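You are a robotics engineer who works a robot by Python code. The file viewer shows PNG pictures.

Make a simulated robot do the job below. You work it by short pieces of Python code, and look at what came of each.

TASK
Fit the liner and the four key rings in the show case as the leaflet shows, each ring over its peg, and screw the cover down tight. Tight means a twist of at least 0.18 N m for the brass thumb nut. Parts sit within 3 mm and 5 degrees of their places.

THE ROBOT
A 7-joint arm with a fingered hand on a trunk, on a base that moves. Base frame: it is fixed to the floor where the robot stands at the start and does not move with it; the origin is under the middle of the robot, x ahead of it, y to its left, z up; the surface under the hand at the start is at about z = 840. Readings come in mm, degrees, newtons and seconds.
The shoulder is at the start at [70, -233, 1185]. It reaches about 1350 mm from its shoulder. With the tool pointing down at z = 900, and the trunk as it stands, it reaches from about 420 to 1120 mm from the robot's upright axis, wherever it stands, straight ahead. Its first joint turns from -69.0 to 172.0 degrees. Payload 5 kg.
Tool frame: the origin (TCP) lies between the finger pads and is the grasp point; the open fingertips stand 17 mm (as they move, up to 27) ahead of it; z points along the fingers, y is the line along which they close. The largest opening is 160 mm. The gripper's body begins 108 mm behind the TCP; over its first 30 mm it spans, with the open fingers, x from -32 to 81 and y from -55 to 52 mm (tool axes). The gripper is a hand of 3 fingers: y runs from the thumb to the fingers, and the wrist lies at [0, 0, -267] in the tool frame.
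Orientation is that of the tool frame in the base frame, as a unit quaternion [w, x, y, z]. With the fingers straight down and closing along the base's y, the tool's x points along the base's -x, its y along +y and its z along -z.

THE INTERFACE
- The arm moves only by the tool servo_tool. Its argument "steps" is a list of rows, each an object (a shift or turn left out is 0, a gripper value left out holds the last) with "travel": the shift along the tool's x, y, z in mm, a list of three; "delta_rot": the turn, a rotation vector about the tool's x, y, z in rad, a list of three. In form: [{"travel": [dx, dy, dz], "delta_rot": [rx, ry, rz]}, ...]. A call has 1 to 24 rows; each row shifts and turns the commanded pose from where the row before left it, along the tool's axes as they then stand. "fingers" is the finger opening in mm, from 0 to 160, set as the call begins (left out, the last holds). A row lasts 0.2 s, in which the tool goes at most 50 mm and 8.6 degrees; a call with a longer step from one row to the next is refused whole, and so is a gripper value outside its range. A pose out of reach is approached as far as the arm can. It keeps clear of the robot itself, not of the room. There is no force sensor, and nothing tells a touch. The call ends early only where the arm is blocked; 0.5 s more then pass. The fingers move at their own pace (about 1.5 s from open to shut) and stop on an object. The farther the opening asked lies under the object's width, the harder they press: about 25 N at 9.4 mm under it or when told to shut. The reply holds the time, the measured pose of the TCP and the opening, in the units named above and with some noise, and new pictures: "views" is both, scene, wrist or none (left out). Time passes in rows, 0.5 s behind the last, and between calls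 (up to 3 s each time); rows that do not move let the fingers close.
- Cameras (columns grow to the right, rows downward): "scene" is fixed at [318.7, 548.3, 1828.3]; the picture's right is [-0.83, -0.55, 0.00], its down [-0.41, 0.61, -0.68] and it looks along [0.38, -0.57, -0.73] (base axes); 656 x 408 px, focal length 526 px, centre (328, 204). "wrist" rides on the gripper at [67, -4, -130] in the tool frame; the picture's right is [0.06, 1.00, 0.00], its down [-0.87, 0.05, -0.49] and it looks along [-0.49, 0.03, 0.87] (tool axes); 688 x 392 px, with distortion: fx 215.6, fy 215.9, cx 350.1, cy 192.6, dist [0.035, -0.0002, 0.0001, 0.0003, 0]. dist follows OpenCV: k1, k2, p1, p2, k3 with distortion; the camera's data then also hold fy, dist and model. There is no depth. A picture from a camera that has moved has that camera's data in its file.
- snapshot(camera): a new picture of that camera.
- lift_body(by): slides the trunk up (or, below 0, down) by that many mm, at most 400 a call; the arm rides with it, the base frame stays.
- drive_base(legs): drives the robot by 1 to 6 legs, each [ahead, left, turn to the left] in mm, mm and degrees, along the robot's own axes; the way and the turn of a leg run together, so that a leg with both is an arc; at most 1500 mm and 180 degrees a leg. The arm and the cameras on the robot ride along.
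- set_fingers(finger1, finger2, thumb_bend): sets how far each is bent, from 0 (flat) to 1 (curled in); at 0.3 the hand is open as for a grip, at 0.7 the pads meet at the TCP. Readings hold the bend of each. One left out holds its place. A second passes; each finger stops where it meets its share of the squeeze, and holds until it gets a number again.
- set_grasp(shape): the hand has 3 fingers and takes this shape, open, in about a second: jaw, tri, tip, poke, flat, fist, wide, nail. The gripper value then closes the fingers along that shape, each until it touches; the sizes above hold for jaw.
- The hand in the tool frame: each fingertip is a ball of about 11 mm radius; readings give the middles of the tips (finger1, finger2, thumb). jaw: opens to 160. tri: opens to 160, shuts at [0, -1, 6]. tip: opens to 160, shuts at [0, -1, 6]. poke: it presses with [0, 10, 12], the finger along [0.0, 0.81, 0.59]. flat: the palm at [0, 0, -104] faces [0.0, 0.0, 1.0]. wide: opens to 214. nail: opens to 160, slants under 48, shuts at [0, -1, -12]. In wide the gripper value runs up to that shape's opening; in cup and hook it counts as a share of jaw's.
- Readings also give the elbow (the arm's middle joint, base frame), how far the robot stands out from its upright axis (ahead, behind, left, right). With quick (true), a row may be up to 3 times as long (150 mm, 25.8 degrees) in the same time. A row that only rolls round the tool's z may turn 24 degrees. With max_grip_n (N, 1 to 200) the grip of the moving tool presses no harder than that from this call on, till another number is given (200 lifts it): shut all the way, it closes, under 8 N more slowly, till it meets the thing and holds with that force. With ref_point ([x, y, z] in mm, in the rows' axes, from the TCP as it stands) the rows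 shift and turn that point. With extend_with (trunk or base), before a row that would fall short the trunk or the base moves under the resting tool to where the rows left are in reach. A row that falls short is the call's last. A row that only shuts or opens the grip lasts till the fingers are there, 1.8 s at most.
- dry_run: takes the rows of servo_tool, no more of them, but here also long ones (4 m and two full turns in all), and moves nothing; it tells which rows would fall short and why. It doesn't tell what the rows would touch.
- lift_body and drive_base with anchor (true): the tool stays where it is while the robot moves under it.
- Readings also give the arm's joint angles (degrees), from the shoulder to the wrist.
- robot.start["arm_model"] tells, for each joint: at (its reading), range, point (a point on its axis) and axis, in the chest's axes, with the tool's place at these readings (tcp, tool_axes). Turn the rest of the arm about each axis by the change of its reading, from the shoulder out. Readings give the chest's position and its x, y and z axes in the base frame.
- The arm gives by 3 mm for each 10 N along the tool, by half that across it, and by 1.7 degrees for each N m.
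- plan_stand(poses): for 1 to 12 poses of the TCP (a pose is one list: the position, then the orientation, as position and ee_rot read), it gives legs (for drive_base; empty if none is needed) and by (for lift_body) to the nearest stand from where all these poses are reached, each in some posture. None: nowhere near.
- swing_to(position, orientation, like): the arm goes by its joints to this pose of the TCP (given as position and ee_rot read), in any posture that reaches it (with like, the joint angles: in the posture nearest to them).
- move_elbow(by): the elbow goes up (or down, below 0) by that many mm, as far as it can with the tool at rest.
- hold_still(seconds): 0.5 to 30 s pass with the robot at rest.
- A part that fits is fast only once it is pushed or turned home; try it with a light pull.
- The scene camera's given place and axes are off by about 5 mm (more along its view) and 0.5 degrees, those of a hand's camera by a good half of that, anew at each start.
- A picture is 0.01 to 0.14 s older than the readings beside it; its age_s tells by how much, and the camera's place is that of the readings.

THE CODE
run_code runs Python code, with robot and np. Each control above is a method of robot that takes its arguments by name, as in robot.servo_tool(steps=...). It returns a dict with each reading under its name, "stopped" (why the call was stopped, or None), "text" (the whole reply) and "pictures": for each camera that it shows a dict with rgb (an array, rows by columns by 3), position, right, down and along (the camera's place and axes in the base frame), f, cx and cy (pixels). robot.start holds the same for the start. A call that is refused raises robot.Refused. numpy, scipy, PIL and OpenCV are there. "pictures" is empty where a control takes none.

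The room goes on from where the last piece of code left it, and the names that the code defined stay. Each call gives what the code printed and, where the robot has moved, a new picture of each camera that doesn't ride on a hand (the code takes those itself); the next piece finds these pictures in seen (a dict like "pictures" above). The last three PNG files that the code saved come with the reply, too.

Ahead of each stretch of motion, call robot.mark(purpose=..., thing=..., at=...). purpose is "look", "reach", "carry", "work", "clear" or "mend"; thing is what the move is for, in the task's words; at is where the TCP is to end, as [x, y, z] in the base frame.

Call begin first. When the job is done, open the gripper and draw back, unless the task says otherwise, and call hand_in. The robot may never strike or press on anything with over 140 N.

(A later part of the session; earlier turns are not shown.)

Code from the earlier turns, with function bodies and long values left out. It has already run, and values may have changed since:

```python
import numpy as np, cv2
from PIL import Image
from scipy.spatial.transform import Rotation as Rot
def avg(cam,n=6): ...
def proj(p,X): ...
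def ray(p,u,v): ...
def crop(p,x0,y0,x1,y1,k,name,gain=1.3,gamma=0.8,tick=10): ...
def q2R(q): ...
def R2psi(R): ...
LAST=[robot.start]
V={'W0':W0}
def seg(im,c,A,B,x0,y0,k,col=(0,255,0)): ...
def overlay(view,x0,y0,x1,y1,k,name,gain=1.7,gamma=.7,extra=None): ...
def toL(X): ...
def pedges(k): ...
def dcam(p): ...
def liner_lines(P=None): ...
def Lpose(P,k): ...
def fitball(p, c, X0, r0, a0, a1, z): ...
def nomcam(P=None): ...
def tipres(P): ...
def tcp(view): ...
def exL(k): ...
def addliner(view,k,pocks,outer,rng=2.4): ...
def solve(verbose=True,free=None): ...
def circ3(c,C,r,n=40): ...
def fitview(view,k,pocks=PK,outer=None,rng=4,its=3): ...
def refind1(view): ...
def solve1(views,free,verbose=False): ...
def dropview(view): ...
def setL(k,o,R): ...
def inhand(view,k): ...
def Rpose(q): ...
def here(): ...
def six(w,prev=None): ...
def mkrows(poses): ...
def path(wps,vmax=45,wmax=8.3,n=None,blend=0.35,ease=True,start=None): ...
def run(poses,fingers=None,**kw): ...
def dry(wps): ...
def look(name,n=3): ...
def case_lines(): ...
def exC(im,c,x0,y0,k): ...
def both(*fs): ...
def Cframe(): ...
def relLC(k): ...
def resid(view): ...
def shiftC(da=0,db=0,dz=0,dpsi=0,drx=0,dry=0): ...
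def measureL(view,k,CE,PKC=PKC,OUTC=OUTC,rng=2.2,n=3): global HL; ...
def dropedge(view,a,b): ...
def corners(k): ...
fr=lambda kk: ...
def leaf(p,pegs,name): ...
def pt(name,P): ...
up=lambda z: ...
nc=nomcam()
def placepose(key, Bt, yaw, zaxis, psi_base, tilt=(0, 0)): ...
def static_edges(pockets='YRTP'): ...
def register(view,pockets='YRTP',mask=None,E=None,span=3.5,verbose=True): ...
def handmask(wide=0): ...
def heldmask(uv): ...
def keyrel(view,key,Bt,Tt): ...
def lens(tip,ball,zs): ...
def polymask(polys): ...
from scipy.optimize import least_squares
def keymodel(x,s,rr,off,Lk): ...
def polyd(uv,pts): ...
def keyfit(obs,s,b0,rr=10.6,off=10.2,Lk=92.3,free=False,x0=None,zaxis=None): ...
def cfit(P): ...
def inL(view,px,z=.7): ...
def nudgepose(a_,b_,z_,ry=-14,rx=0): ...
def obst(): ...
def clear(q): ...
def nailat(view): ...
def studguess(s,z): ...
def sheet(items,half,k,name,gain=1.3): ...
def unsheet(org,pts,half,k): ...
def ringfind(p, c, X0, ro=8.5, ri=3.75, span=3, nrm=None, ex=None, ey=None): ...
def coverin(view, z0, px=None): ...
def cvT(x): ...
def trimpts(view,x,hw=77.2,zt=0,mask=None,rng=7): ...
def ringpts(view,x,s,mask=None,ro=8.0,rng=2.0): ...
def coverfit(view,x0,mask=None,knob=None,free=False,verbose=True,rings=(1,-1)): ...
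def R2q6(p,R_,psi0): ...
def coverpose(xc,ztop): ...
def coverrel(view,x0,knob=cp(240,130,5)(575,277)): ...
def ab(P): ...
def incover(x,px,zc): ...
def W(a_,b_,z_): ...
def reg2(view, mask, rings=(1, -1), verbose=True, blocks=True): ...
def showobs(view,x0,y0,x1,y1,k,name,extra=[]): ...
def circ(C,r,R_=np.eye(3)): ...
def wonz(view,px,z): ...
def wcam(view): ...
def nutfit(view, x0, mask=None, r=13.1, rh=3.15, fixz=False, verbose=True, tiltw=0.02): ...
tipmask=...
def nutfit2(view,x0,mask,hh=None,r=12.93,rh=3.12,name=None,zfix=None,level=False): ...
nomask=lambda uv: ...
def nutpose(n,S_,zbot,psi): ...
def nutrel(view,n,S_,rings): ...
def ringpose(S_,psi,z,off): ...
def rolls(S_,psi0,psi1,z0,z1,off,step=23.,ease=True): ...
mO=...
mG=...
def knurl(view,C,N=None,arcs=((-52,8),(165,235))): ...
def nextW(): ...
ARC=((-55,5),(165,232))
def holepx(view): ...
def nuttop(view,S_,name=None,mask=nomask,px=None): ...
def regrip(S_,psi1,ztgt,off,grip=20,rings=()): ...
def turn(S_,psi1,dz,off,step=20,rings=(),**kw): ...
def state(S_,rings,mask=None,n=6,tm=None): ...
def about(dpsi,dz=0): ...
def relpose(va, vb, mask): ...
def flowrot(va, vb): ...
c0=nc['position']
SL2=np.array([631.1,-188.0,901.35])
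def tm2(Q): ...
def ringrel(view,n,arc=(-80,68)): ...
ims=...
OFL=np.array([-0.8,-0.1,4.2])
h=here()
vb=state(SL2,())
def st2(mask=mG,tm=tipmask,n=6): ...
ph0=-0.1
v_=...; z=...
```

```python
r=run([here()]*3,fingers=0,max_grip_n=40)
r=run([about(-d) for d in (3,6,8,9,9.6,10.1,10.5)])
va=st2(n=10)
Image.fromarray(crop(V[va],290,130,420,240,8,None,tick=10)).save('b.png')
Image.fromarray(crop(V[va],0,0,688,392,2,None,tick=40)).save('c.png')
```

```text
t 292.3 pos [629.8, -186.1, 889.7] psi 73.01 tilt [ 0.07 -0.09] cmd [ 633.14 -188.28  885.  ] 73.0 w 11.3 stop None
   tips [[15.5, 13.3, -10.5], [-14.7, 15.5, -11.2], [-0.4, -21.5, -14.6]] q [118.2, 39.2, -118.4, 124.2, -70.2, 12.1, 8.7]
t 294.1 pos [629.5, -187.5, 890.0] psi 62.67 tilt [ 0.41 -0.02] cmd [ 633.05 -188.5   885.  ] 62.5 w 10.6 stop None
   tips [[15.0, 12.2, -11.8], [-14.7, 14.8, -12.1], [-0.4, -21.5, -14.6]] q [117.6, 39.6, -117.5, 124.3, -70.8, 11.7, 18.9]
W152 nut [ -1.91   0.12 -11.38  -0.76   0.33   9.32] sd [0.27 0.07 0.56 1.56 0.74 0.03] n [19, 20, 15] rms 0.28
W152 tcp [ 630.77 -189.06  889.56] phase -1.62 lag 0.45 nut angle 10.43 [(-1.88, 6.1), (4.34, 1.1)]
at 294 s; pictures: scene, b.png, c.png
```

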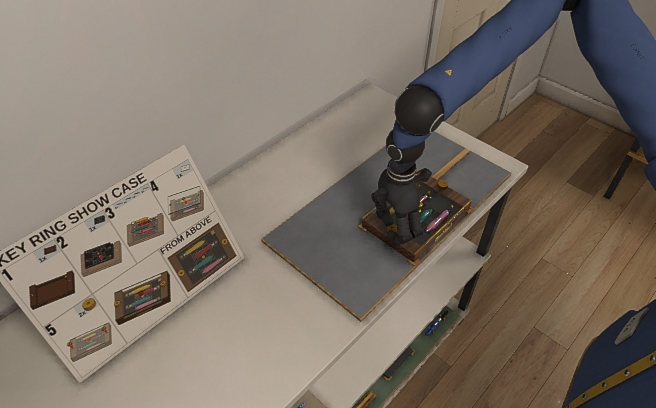

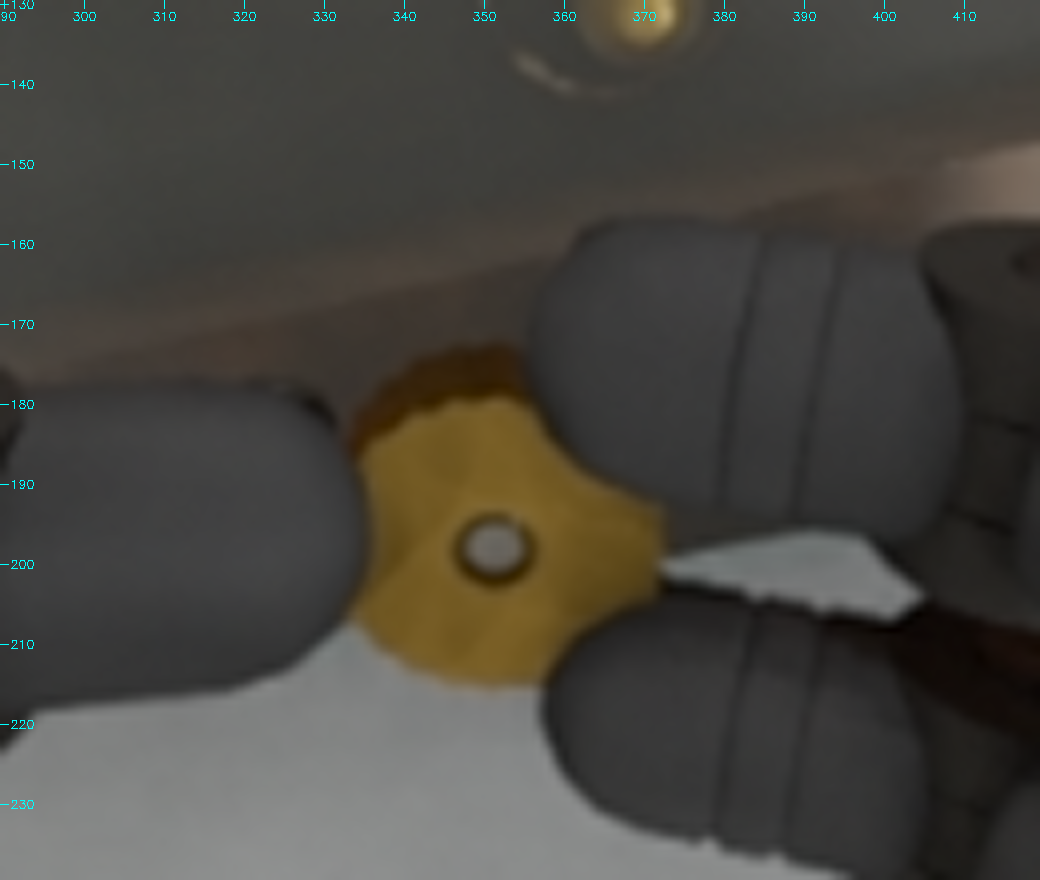

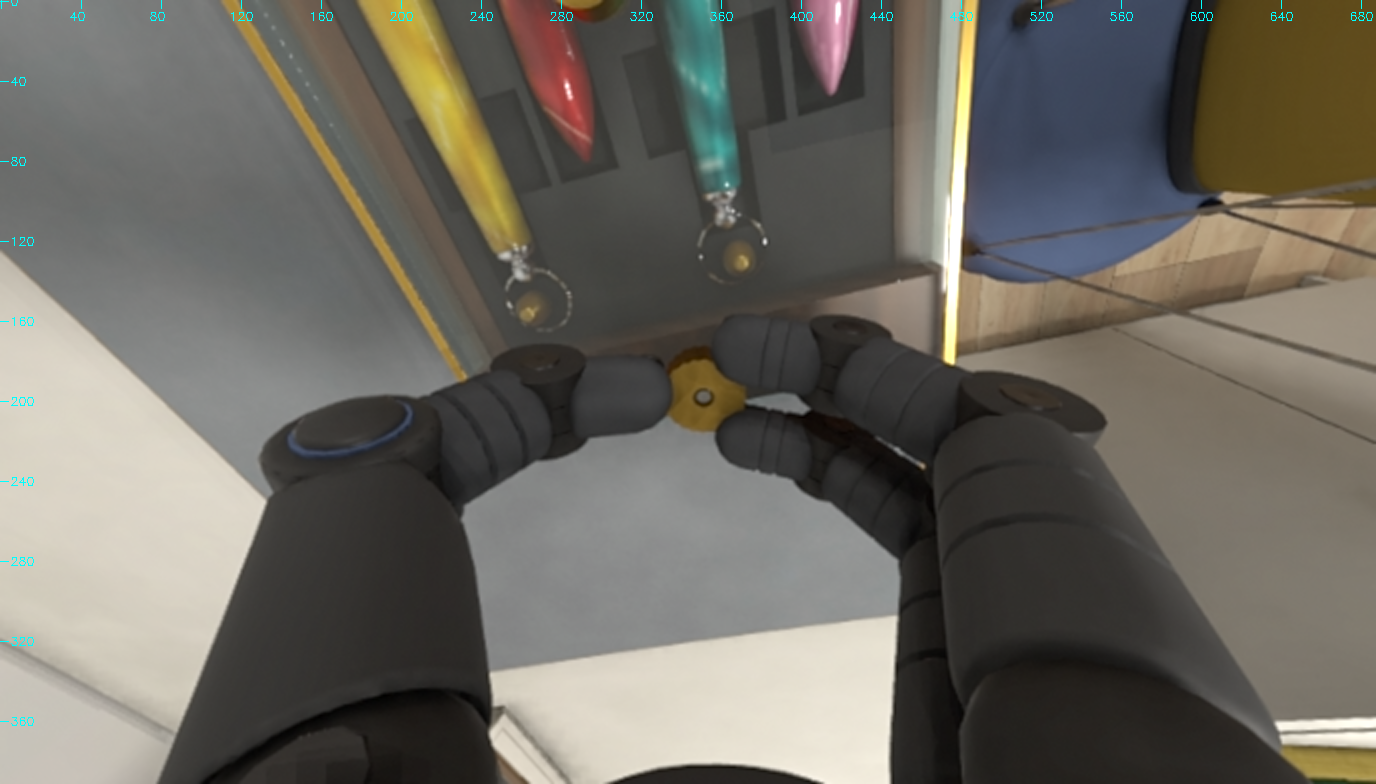

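```python
r=run([here()],fingers=31,max_grip_n=25)
vb=st2(mask=mO,tm=nomask,n=10)
relpose(va,vb,mO)
print([ (x['joint angles'][-1],round(R2psi(q2R(x['ee_rot'])),2)) for x in LAST[-4:]])
Image.fromarray(crop(V[vb],290,130,420,240,8,None,tick=10)).save('b.png')
Image.fromarray(crop(V[vb],0,0,688,392,2,None,tick=40)).save('c.png')
```

```text
t 295.6 pos [631.0, -185.8, 889.3] psi 62.67 tilt [0.1  0.06] cmd [ 633.05 -188.5   885.  ] 62.5 w 31.5 stop None
   tips [[14.9, 26.6, -11.6], [-15.3, 25.2, -11.7], [0.1, -28.2, -13.7]] q [117.6, 39.5, -117.4, 124.1, -70.9, 11.9, 19.0]
W153 nut [  0.12   0.97 -11.11  -0.33   0.12   9.32] sd [0.12 0.02 0.26 0.49 0.3  0.02] n [54, 20, 23] rms 0.21
W153 tcp [ 632.39 -187.7   889.96] phase -3.10 lag 0.21 nut angle 9.18 [(-3.02, 6.7), (-5.24, 0.3)]
spring back [-1.95 -0.82 -0.4 ] [-0.1   0.08  0.23]
[(8.7, np.float64(73.01)), (8.7, np.float64(73.01)), (18.9, np.float64(62.67)), (19.0, np.float64(62.67))]
at 296 s; pictures: scene, b.png, c.png
```

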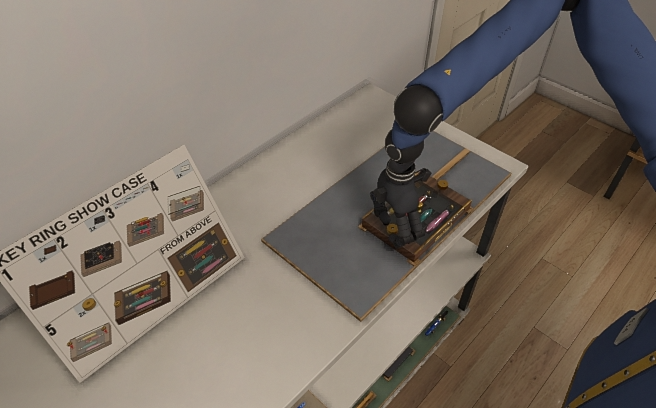

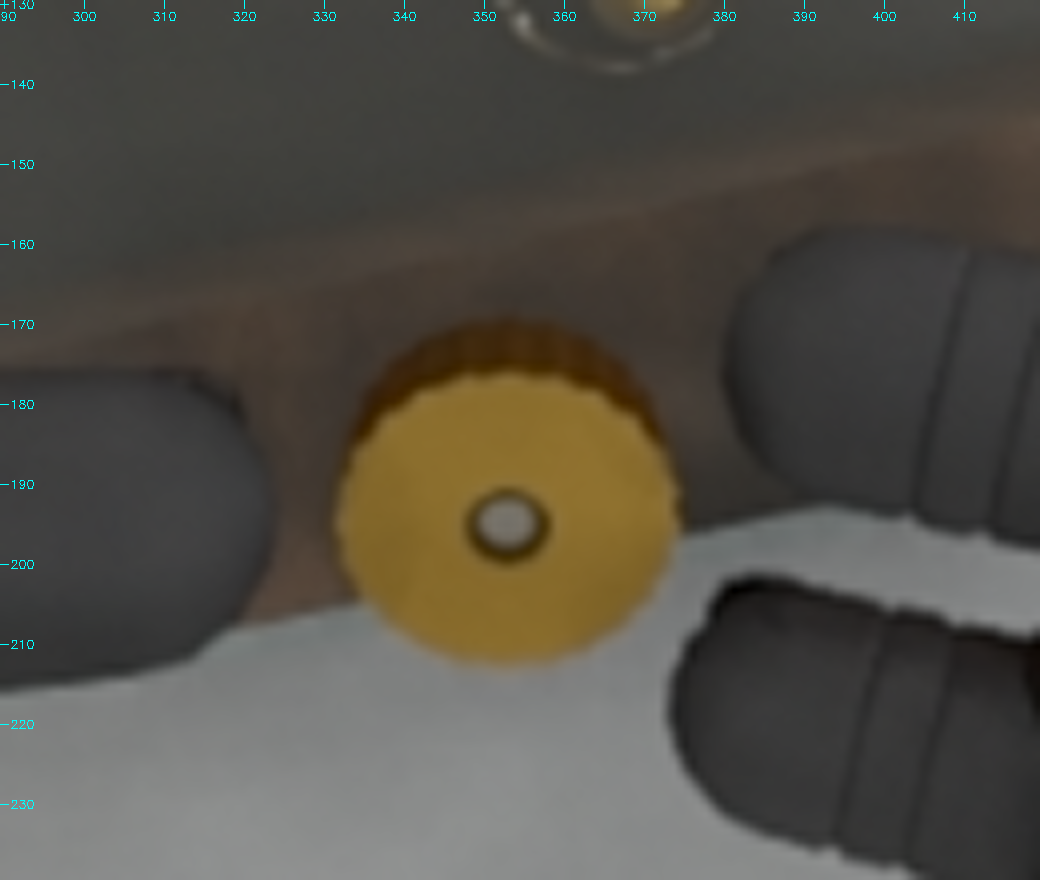

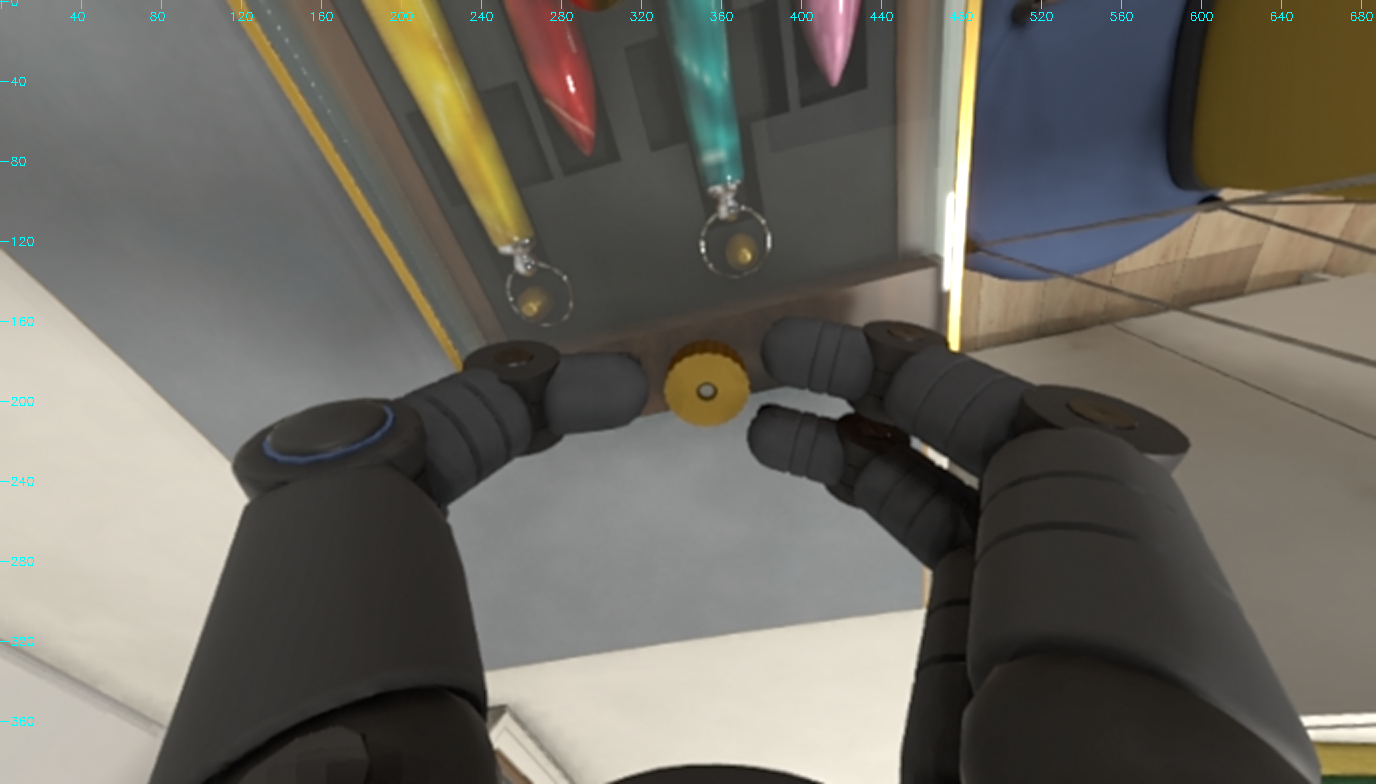

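```python
def farrot(va,vb,boxes,zpl):
    # rotation of the hand between two pictures, from tracked background points (depth from a plane per box), translation from the registration
    A=V[va]['rgb'].astype(np.float32).mean(2); B=V[vb]['rgb'].astype(np.float32).mean(2)
    def nrm(I): 
        I=np.log(I+8); J=I-cv2.GaussianBlur(I,(0,0),8); return np.clip(128+260*J,0,255).astype(np.uint8)
    A8,B8=nrm(A),nrm(B); p1,R1=V[va]['pose']; p2,R2=V[vb]['pose']; Pw=[];Q=[]
    for (x0,y0,x1,y1),z in zip(boxes,zpl):
        m=np.zeros(A.shape,np.uint8); m[y0:y1,x0:x1]=255
        f=cv2.goodFeaturesToTrack(A8,60,.04,5,mask=m,blockSize=7)
        if f is None: continue
        g,s,e=cv2.calcOpticalFlowPyrLK(A8,B8,f,None,winSize=(15,15),maxLevel=1,criteria=(3,60,1e-3))
        for a,b,ok in zip(f[:,0],g[:,0],s[:,0]):
            if not ok: continue
            o_=p1+R1@nc['position']; d=R1@ray(nc,*a); t=(z-o_[2])/d[2] if d[2]<-.2 else 2000; Pw.append(o_+d*min(t,2500)); Q.append(b)
    Pw=np.array(Pw);Q=np.array(Q)
    def res(x):
        R_=R1@Rot.from_rotvec(np.radians(x[3:])).as_matrix(); p_=p1+R1@x[:3]; return np.r_[(proj(nc,(Pw-p_)@R_)-Q).ravel(),(x[:3]-R1.T@(p2-p1))*.3]
    so=least_squares(res,np.r_[R1.T@(p2-p1),0,0,0],loss='cauchy',f_scale=.12); cov=np.linalg.pinv(so.jac.T@so.jac)*.15**2
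    print(va,vb,len(Q),'shift',so.x[:3].round(2),'rot',so.x[3:].round(3),'sd',np.sqrt(np.diag(cov))[3:].round(3),'med',np.median(abs(so.fun)).round(3))
farrot('W152','W153',[(495,8,680,150),(560,150,680,178),(235,345,440,384),(190,8,440,165)],[0,0,0,868])
farrot('W122','W123',[(8,8,200,60),(8,260,70,380),(365,20,680,150)],[0,0,868])
for k in ('W116','W117','W118','W119','W120','W121','W122','W123','W149','W150','W151','W152','W153'):
    x=V[k]['read']; print(k,V[k]['cmd'][3],round(R2psi(q2R(x['ee_rot'])),2),x['joint angles'][-1],x['width'],x['fingertips'],V[k]['pose'][0].round(1) if 'pose' in V[k] else None, round(R2q6(*V[k]['pose'],V[k]['cmd'][3])[3]-V[k]['cmd'][3],2) if 'pose' in V[k] else None)
ims=[crop(V[k],290,140,420,245,6,None,tick=10) for k in ('W121','W122','W151','W152')]
Image.fromarray(np.vstack([np.hstack(ims[:2]),np.hstack(ims[2:])])).save('a.png')
```

```text
W152 W153 108 shift [-1.96 -0.82 -0.79] rot [-0.12 -0.06  0.17] sd [0.01 0.03 0.02] med 0.129
W122 W123 120 shift [-0.34 -0.3  -0.03] rot [-0.15  0.06  0.57] sd [0.01 0.01 0.01] med 0.095
W116 -10.0 -9.87 71.5 29.3 [[14.4, 25.0, -11.6], [-15.0, 24.4, -12.7], [-0.5, -26.2, -12.5]] [ 595.7 -385.3  889.1] 0.45
W117 -10.0 -9.87 71.0 16.0 [[14.4, 16.7, -12.3], [-14.8, 18.4, -11.7], [0.3, -20.2, -14.4]] [ 597.1 -388.2  888.8] 0.46
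W118 -18.0 -18.06 79.2 14.9 [[14.4, 16.7, -12.3], [-15.3, 17.3, -12.3], [0.1, -19.1, -14.3]] [ 597.1 -388.2  888.9] 0.21
W119 -18.0 -18.06 79.2 14.9 [[14.4, 16.7, -12.3], [-15.3, 17.3, -12.3], [0.1, -19.1, -14.3]] [ 597.1 -388.2  888.9] 0.21
W120 -18.0 -18.17 79.1 29.1 [[15.1, 24.3, -11.6], [-15.3, 25.2, -11.8], [0.0, -27.0, -14.6]] [ 597.5 -388.5  889.6] 0.15
W121 -18.0 -18.17 79.3 13.1 [[15.4, 16.8, -11.1], [-14.8, 16.2, -12.2], [0.4, -19.4, -13.6]] [ 597.5 -388.4  889.6] 0.08
W122 -28.5 -28.02 89.2 13.1 [[14.4, 15.3, -11.9], [-14.8, 16.2, -12.2], [0.4, -19.4, -13.6]] [ 596.7 -388.3  889.7] 0.66
W123 -28.5 -28.49 89.5 28.9 [[14.4, 25.5, -11.6], [-15.5, 24.9, -12.1], [-0.1, -27.2, -12.0]] [ 596.8 -388.7  889.7] 0.11
W149 115.0 114.65 -32.8 11.1 [[14.9, 13.9, -10.7], [-14.7, 15.5, -11.2], [-0.1, -19.8, -13.7]] [ 631.5 -187.9  890.4] -0.03
W150 94.0 94.13 -12.1 11.1 [[14.9, 13.9, -10.7], [-14.7, 15.5, -11.2], [-0.1, -19.8, -13.7]] [ 631.5 -188.   890.3] 0.3
W151 73.0 73.01 8.7 11.2 [[15.5, 13.3, -10.5], [-14.7, 15.5, -11.2], [-0.4, -21.5, -14.6]] [ 631.4 -187.9  889.8] 0.19
W152 62.5 62.67 18.9 10.6 [[15.0, 12.2, -11.8], [-14.7, 14.8, -12.1], [-0.4, -21.5, -14.6]] [ 630.8 -189.1  889.6] 0.45
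W153 62.5 62.67 19.0 31.5 [[14.9, 26.6, -11.6], [-15.3, 25.2, -11.7], [0.1, -28.2, -13.7]] [ 632.4 -187.7  890. ] 0.21
at 296 s; pictures: a.png
```

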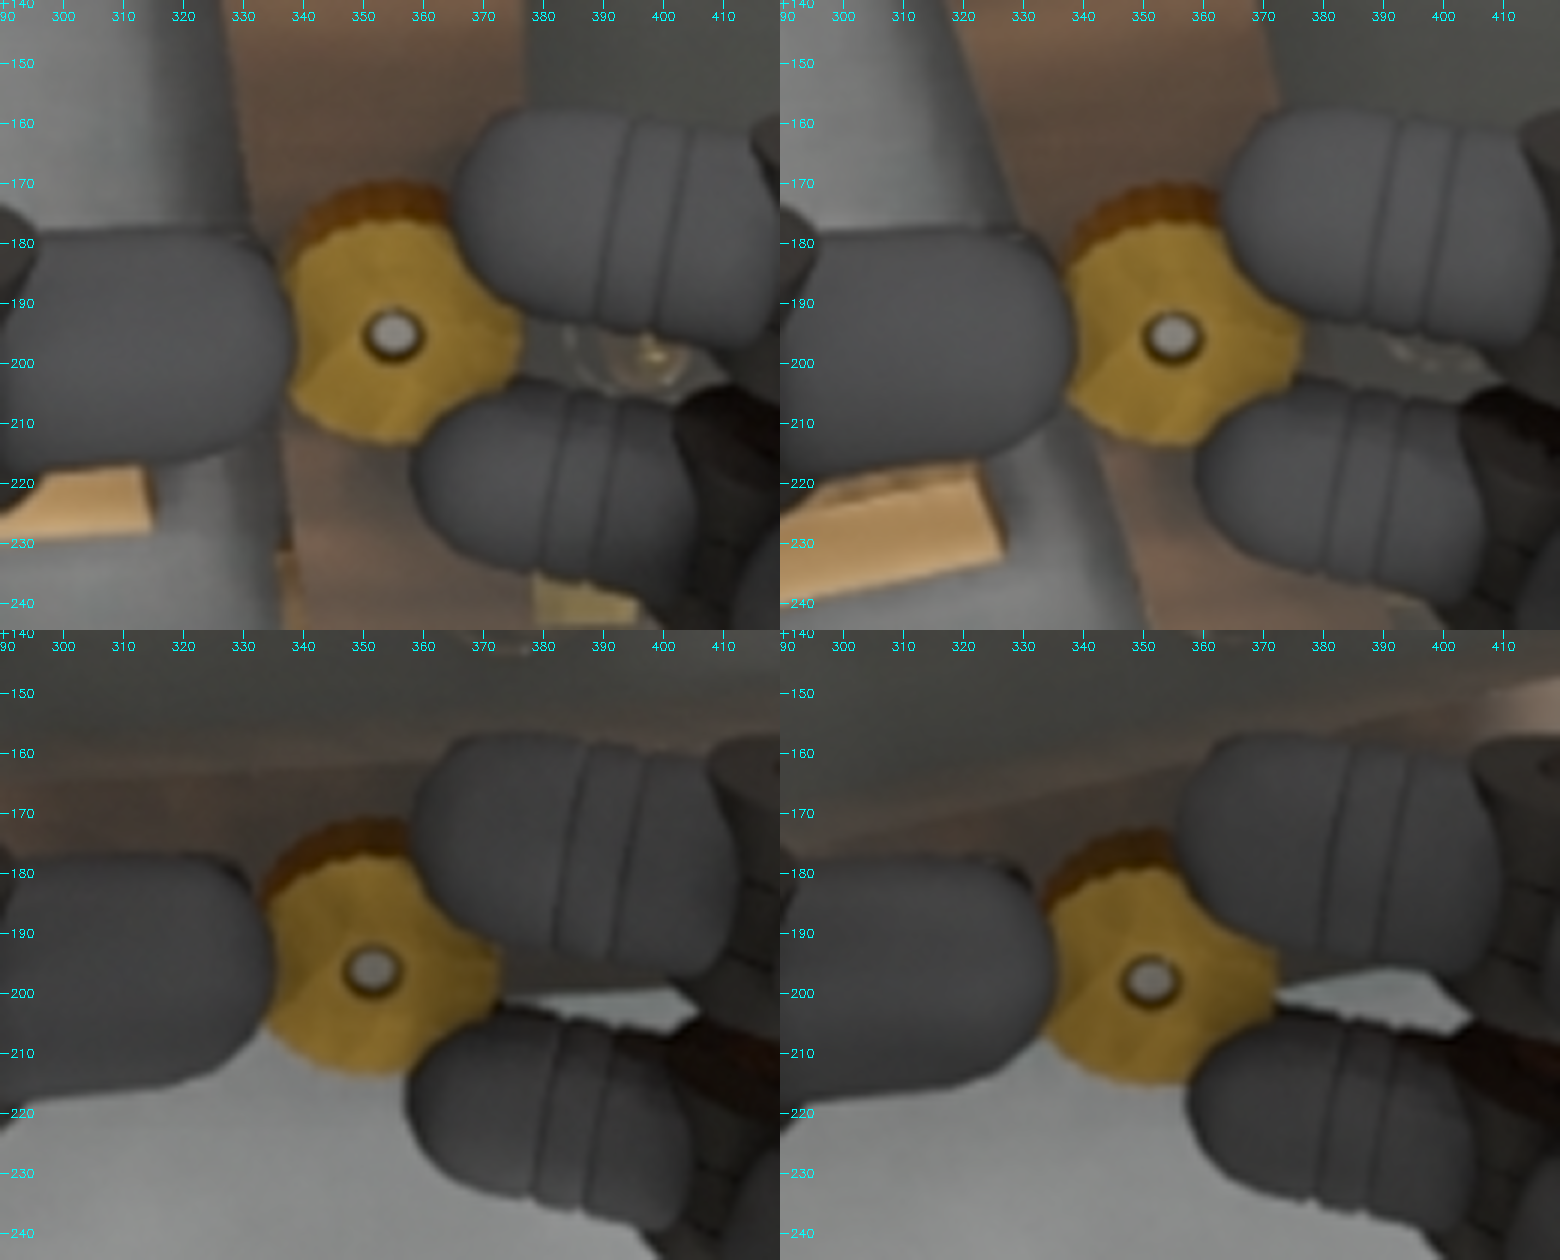

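```python
h=here(); t=h.copy(); t[:3]+=Rpose(h)@[-0.2,-1.0,0.4]
r=run([t,t])
r=run([t],fingers=0,max_grip_n=40)
r=run([t,t])
v0=st2(n=8)
Image.fromarray(crop(V[v0],290,130,420,240,8,None,tick=10)).save('b.png')
```

```text
t 296.3 pos [632.6, -185.8, 890.5] psi 62.67 tilt [0.1  0.06] cmd [ 634.03 -188.78  884.6 ] 62.5 w 31.0 stop None
   tips [[14.9, 26.6, -11.6], [-15.3, 25.2, -11.7], [0.1, -28.2, -13.7]] q [117.6, 39.6, -117.4, 123.9, -70.9, 12.0, 18.8]
t 297.8 pos [632.1, -185.5, 890.4] psi 62.67 tilt [0.04 0.16] cmd [ 634.03 -188.78  884.6 ] 62.5 w 13.9 stop None
   tips [[14.9, 16.3, -11.1], [-14.7, 17.9, -10.9], [0.2, -18.8, -13.8]] q [117.6, 39.6, -117.4, 123.9, -70.8, 12.1, 18.7]
t 298.4 pos [632.2, -185.5, 890.4] psi 62.67 tilt [0.04 0.16] cmd [ 634.03 -188.78  884.6 ] 62.5 w 13.6 stop None
   tips [[14.9, 16.3, -11.1], [-14.7, 17.9, -10.9], [0.2, -18.8, -13.8]] q [117.6, 39.6, -117.4, 123.9, -70.8, 12.0, 18.7]
W154 nut [  0.23   1.71 -11.11  -0.59   0.36   9.32] sd [0.18 0.05 0.39 0.81 0.41 0.02] n [22, 20, 19] rms 0.23
W154 tcp [ 633.11 -188.13  890.16] phase -3.02 lag 0.18 nut angle 9.30 [(-2.87, 5.0), (5.16, 1.1)]
at 298 s; pictures: scene, b.png
```

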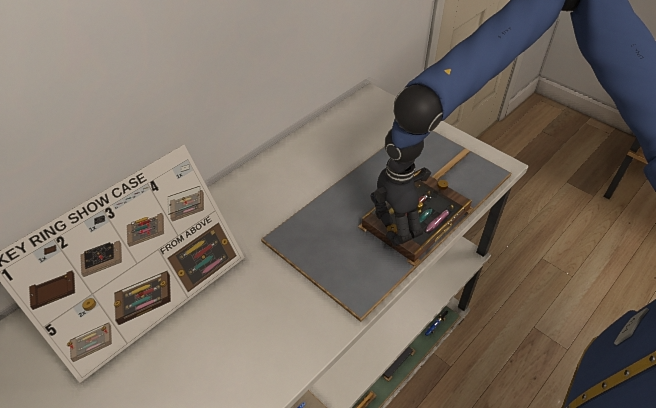

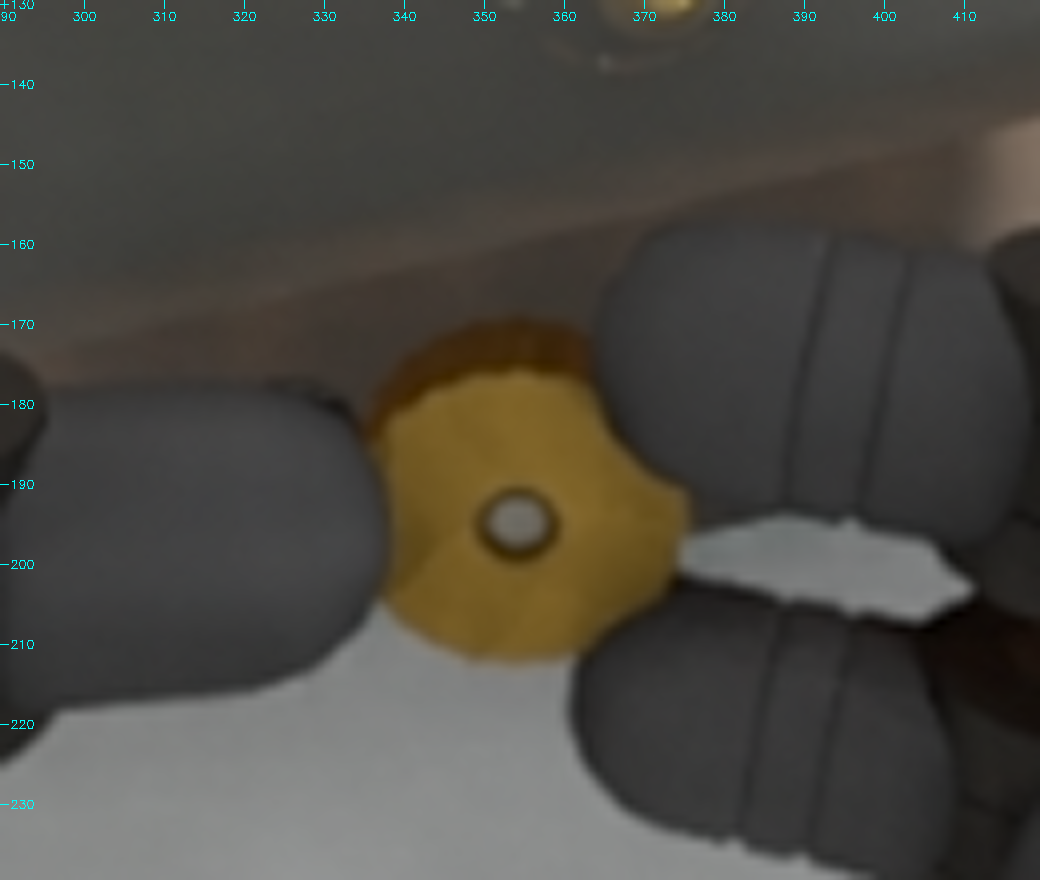

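```python
r=run([about(-d) for d in (3,6,8,9,9.6,10.1,10.5)])
va=st2(n=10)
print([ (x['joint angles'][-1],round(R2psi(q2R(x['ee_rot'])),2)) for x in LAST[-2:]])
Image.fromarray(crop(V[va],290,130,420,240,8,None,tick=10)).save('b.png')
```

```text
t 300.1 pos [631.7, -186.9, 888.9] psi 52.57 tilt [ 0.41 -0.05] cmd [ 633.9  -188.98  884.6 ] 52.0 w 13.3 stop None
   tips [[14.2, 16.4, -12.4], [-15.8, 16.6, -11.5], [0.2, -18.8, -13.8]] q [117.7, 39.4, -117.6, 124.0, -70.9, 11.8, 28.9]
W155 nut [  0.11   2.1  -11.9   -1.37   0.55   9.32] sd [0.19 0.05 0.38 0.76 0.38 0.02] n [23, 20, 17] rms 0.22
W155 tcp [ 633.18 -188.84  889.76] phase 4.91 lag 0.94 nut angle 11.97 [(4.21, 4.4), (-5.3, 1.4)]
[(18.7, np.float64(62.67)), (28.9, np.float64(52.57))]
at 300 s; pictures: scene, b.png
```

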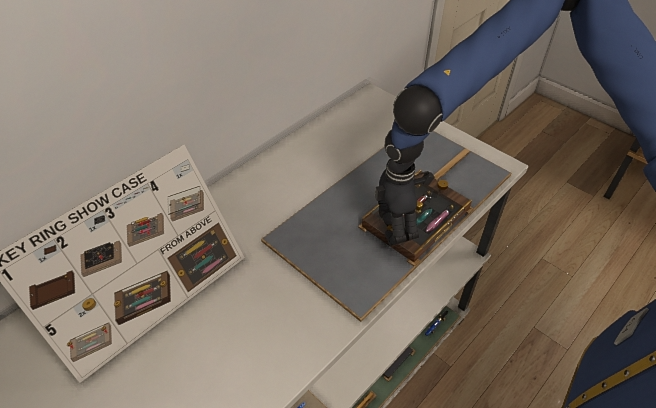

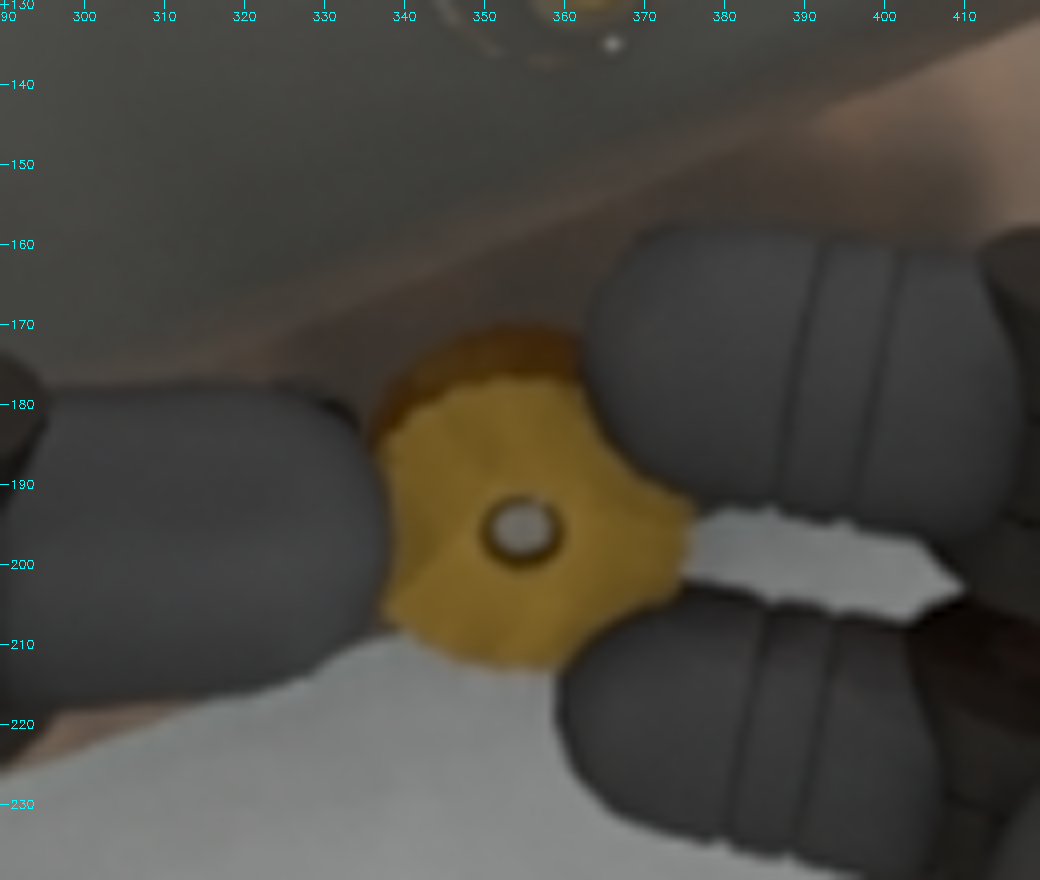

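```python
robot.mark(purpose='clear',thing='second brass thumb nut',at=[600.0,-200.0,1010.0])
r=run([here()],fingers=34,max_grip_n=25)
vb=st2(mask=mO,tm=nomask,n=10)
relpose(va,vb,mO)
farrot(va,vb,[(495,8,680,150),(560,150,680,178),(235,345,440,384),(170,8,420,155)],[0,0,0,868])
print([ (x['joint angles'][-1],round(R2psi(q2R(x['ee_rot'])),2)) for x in LAST[-2:]])
Image.fromarray(crop(V[vb],290,130,420,240,8,None,tick=10)).save('b.png')
Image.fromarray(crop(V[vb],0,0,688,392,2,None,tick=40)).save('c.png')
```

```text
t 301.4 pos [632.2, -186.9, 888.7] psi 51.95 tilt [ 0.05 -0.1 ] cmd [ 633.9  -188.98  884.6 ] 52.0 w 33.9 stop None
   tips [[14.6, 27.8, -12.1], [-15.2, 28.1, -11.7], [-0.3, -29.4, -14.2]] q [117.6, 39.5, -117.6, 123.9, -70.9, 12.0, 29.3]
W156 nut [  0.26   2.42 -11.82  -0.47   0.02   9.32] sd [0.11 0.03 0.22 0.48 0.3  0.02] n [59, 20, 23] rms 0.21
W156 tcp [ 633.67 -188.72  889.44] phase 3.33 lag 0.35 nut angle 10.97 [(3.19, 6.0), (5.77, 0.4)]
spring back [-0.39 -0.31  0.32] [-0.18  0.02  0.58]
W155 W156 172 shift [-0.36 -0.37  0.22] rot [-0.17  0.04  0.63] sd [0.01 0.01 0.01] med 0.188
[(28.9, np.float64(52.57)), (29.3, np.float64(51.95))]
at 301 s; pictures: scene, b.png, c.png
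```

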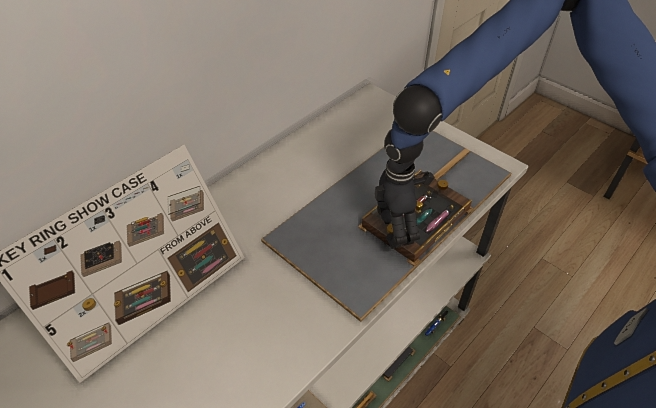

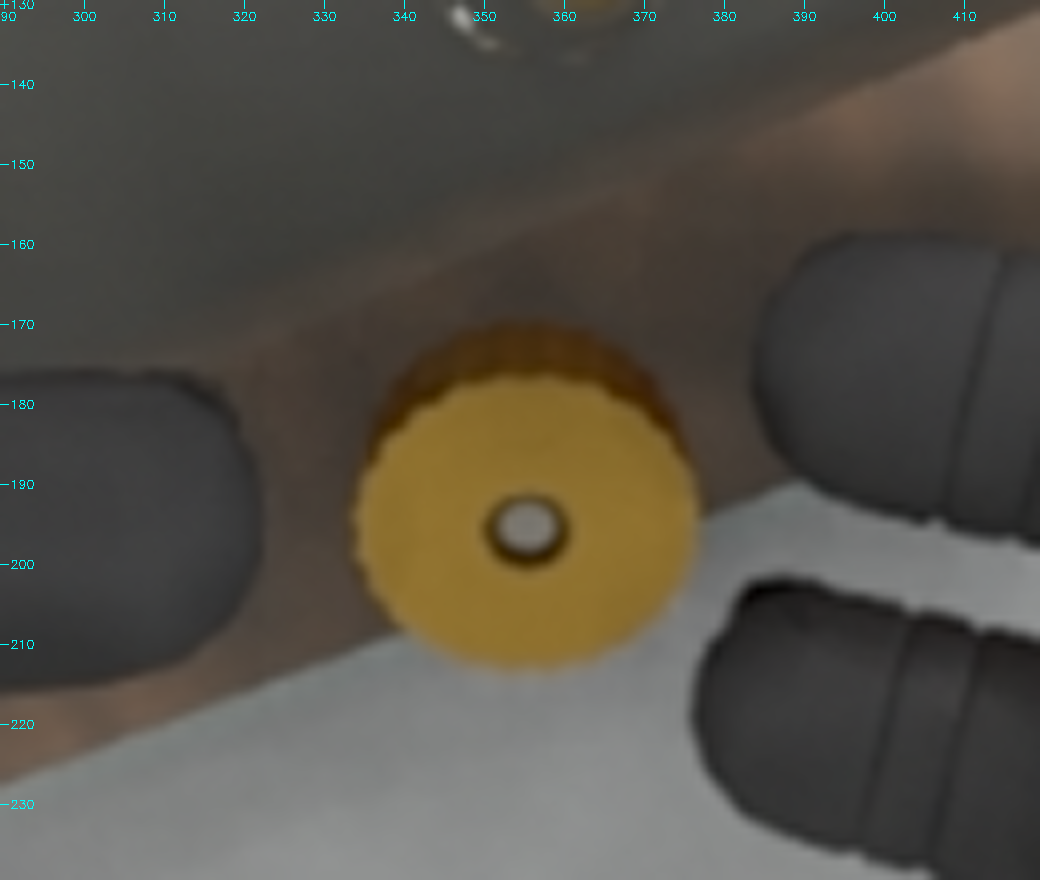

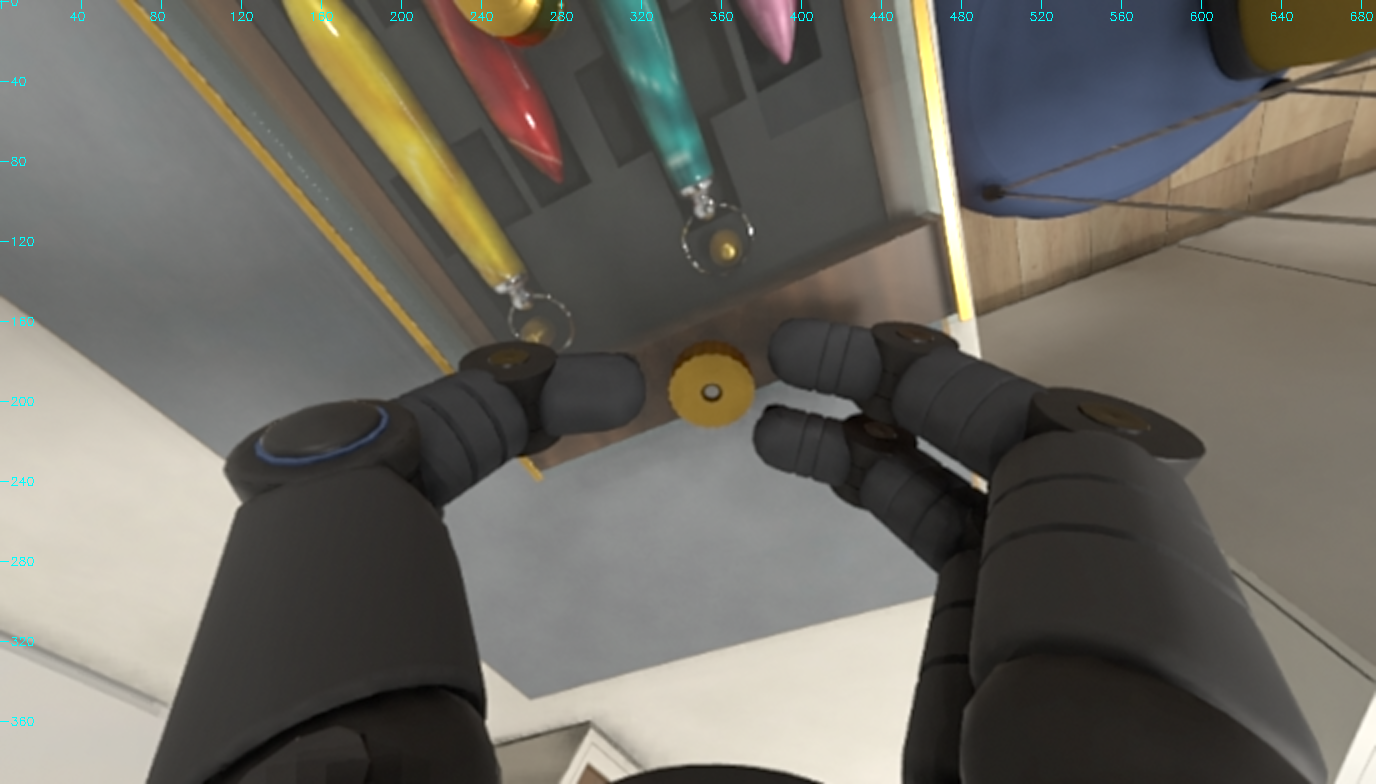

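```python
h=here(); end=np.r_[500,-275,1010,15,0,0]
dry([h+[0,0,30,0,0,0],end])
robot.mark(purpose='clear',thing='second brass thumb nut',at=[500.0,-275.0,1010.0])
r=run([h+[0,0,9,0,0,0],h+[0,0,28,0,0,0]])
P=path([here()+[-8,-5,45,-3,0,0],end],vmax=38,blend=.4)
r=run(P,fingers=140,max_grip_n=200)
v_=nextW(); look(v_,8); print(v_)
Image.fromarray(crop(V[v_],0,0,688,392,2,None,tick=40)).save('c.png')
Image.fromarray(crop(V[v_],230,140,480,310,5,None,tick=20)).save('b.png')
sc=avg('scene',10); Image.fromarray(crop(sc,340,150,500,285,8,None,tick=10)).save('a.png')
```

```text
every row is in reach
t 302.3 pos [632.6, -185.7, 915.4] psi 51.95 tilt [ 0.15 -0.05] cmd [ 633.9  -188.98  912.6 ] 52.0 w 34.2 stop None
   tips [[14.6, 27.8, -12.1], [-15.2, 28.1, -11.7], [0.1, -27.9, -14.4]] q [119.4, 39.6, -116.2, 123.9, -72.3, 14.4, 29.4]
t 304.1 pos [497.2, -273.9, 1014.5] psi 14.95 tilt [0.18 0.37] cmd [ 500. -275. 1010.] 15.0 w 139.9 stop None
   tips [[15.4, 81.1, 5.9], [-15.2, 81.1, 6.6], [-0.6, -82.3, 5.0]] q [139.7, 52.8, -120.8, 140.3, -74.9, 25.8, 68.1]
W157
at 304 s; pictures: scene, c.png, b.png, a.png
```

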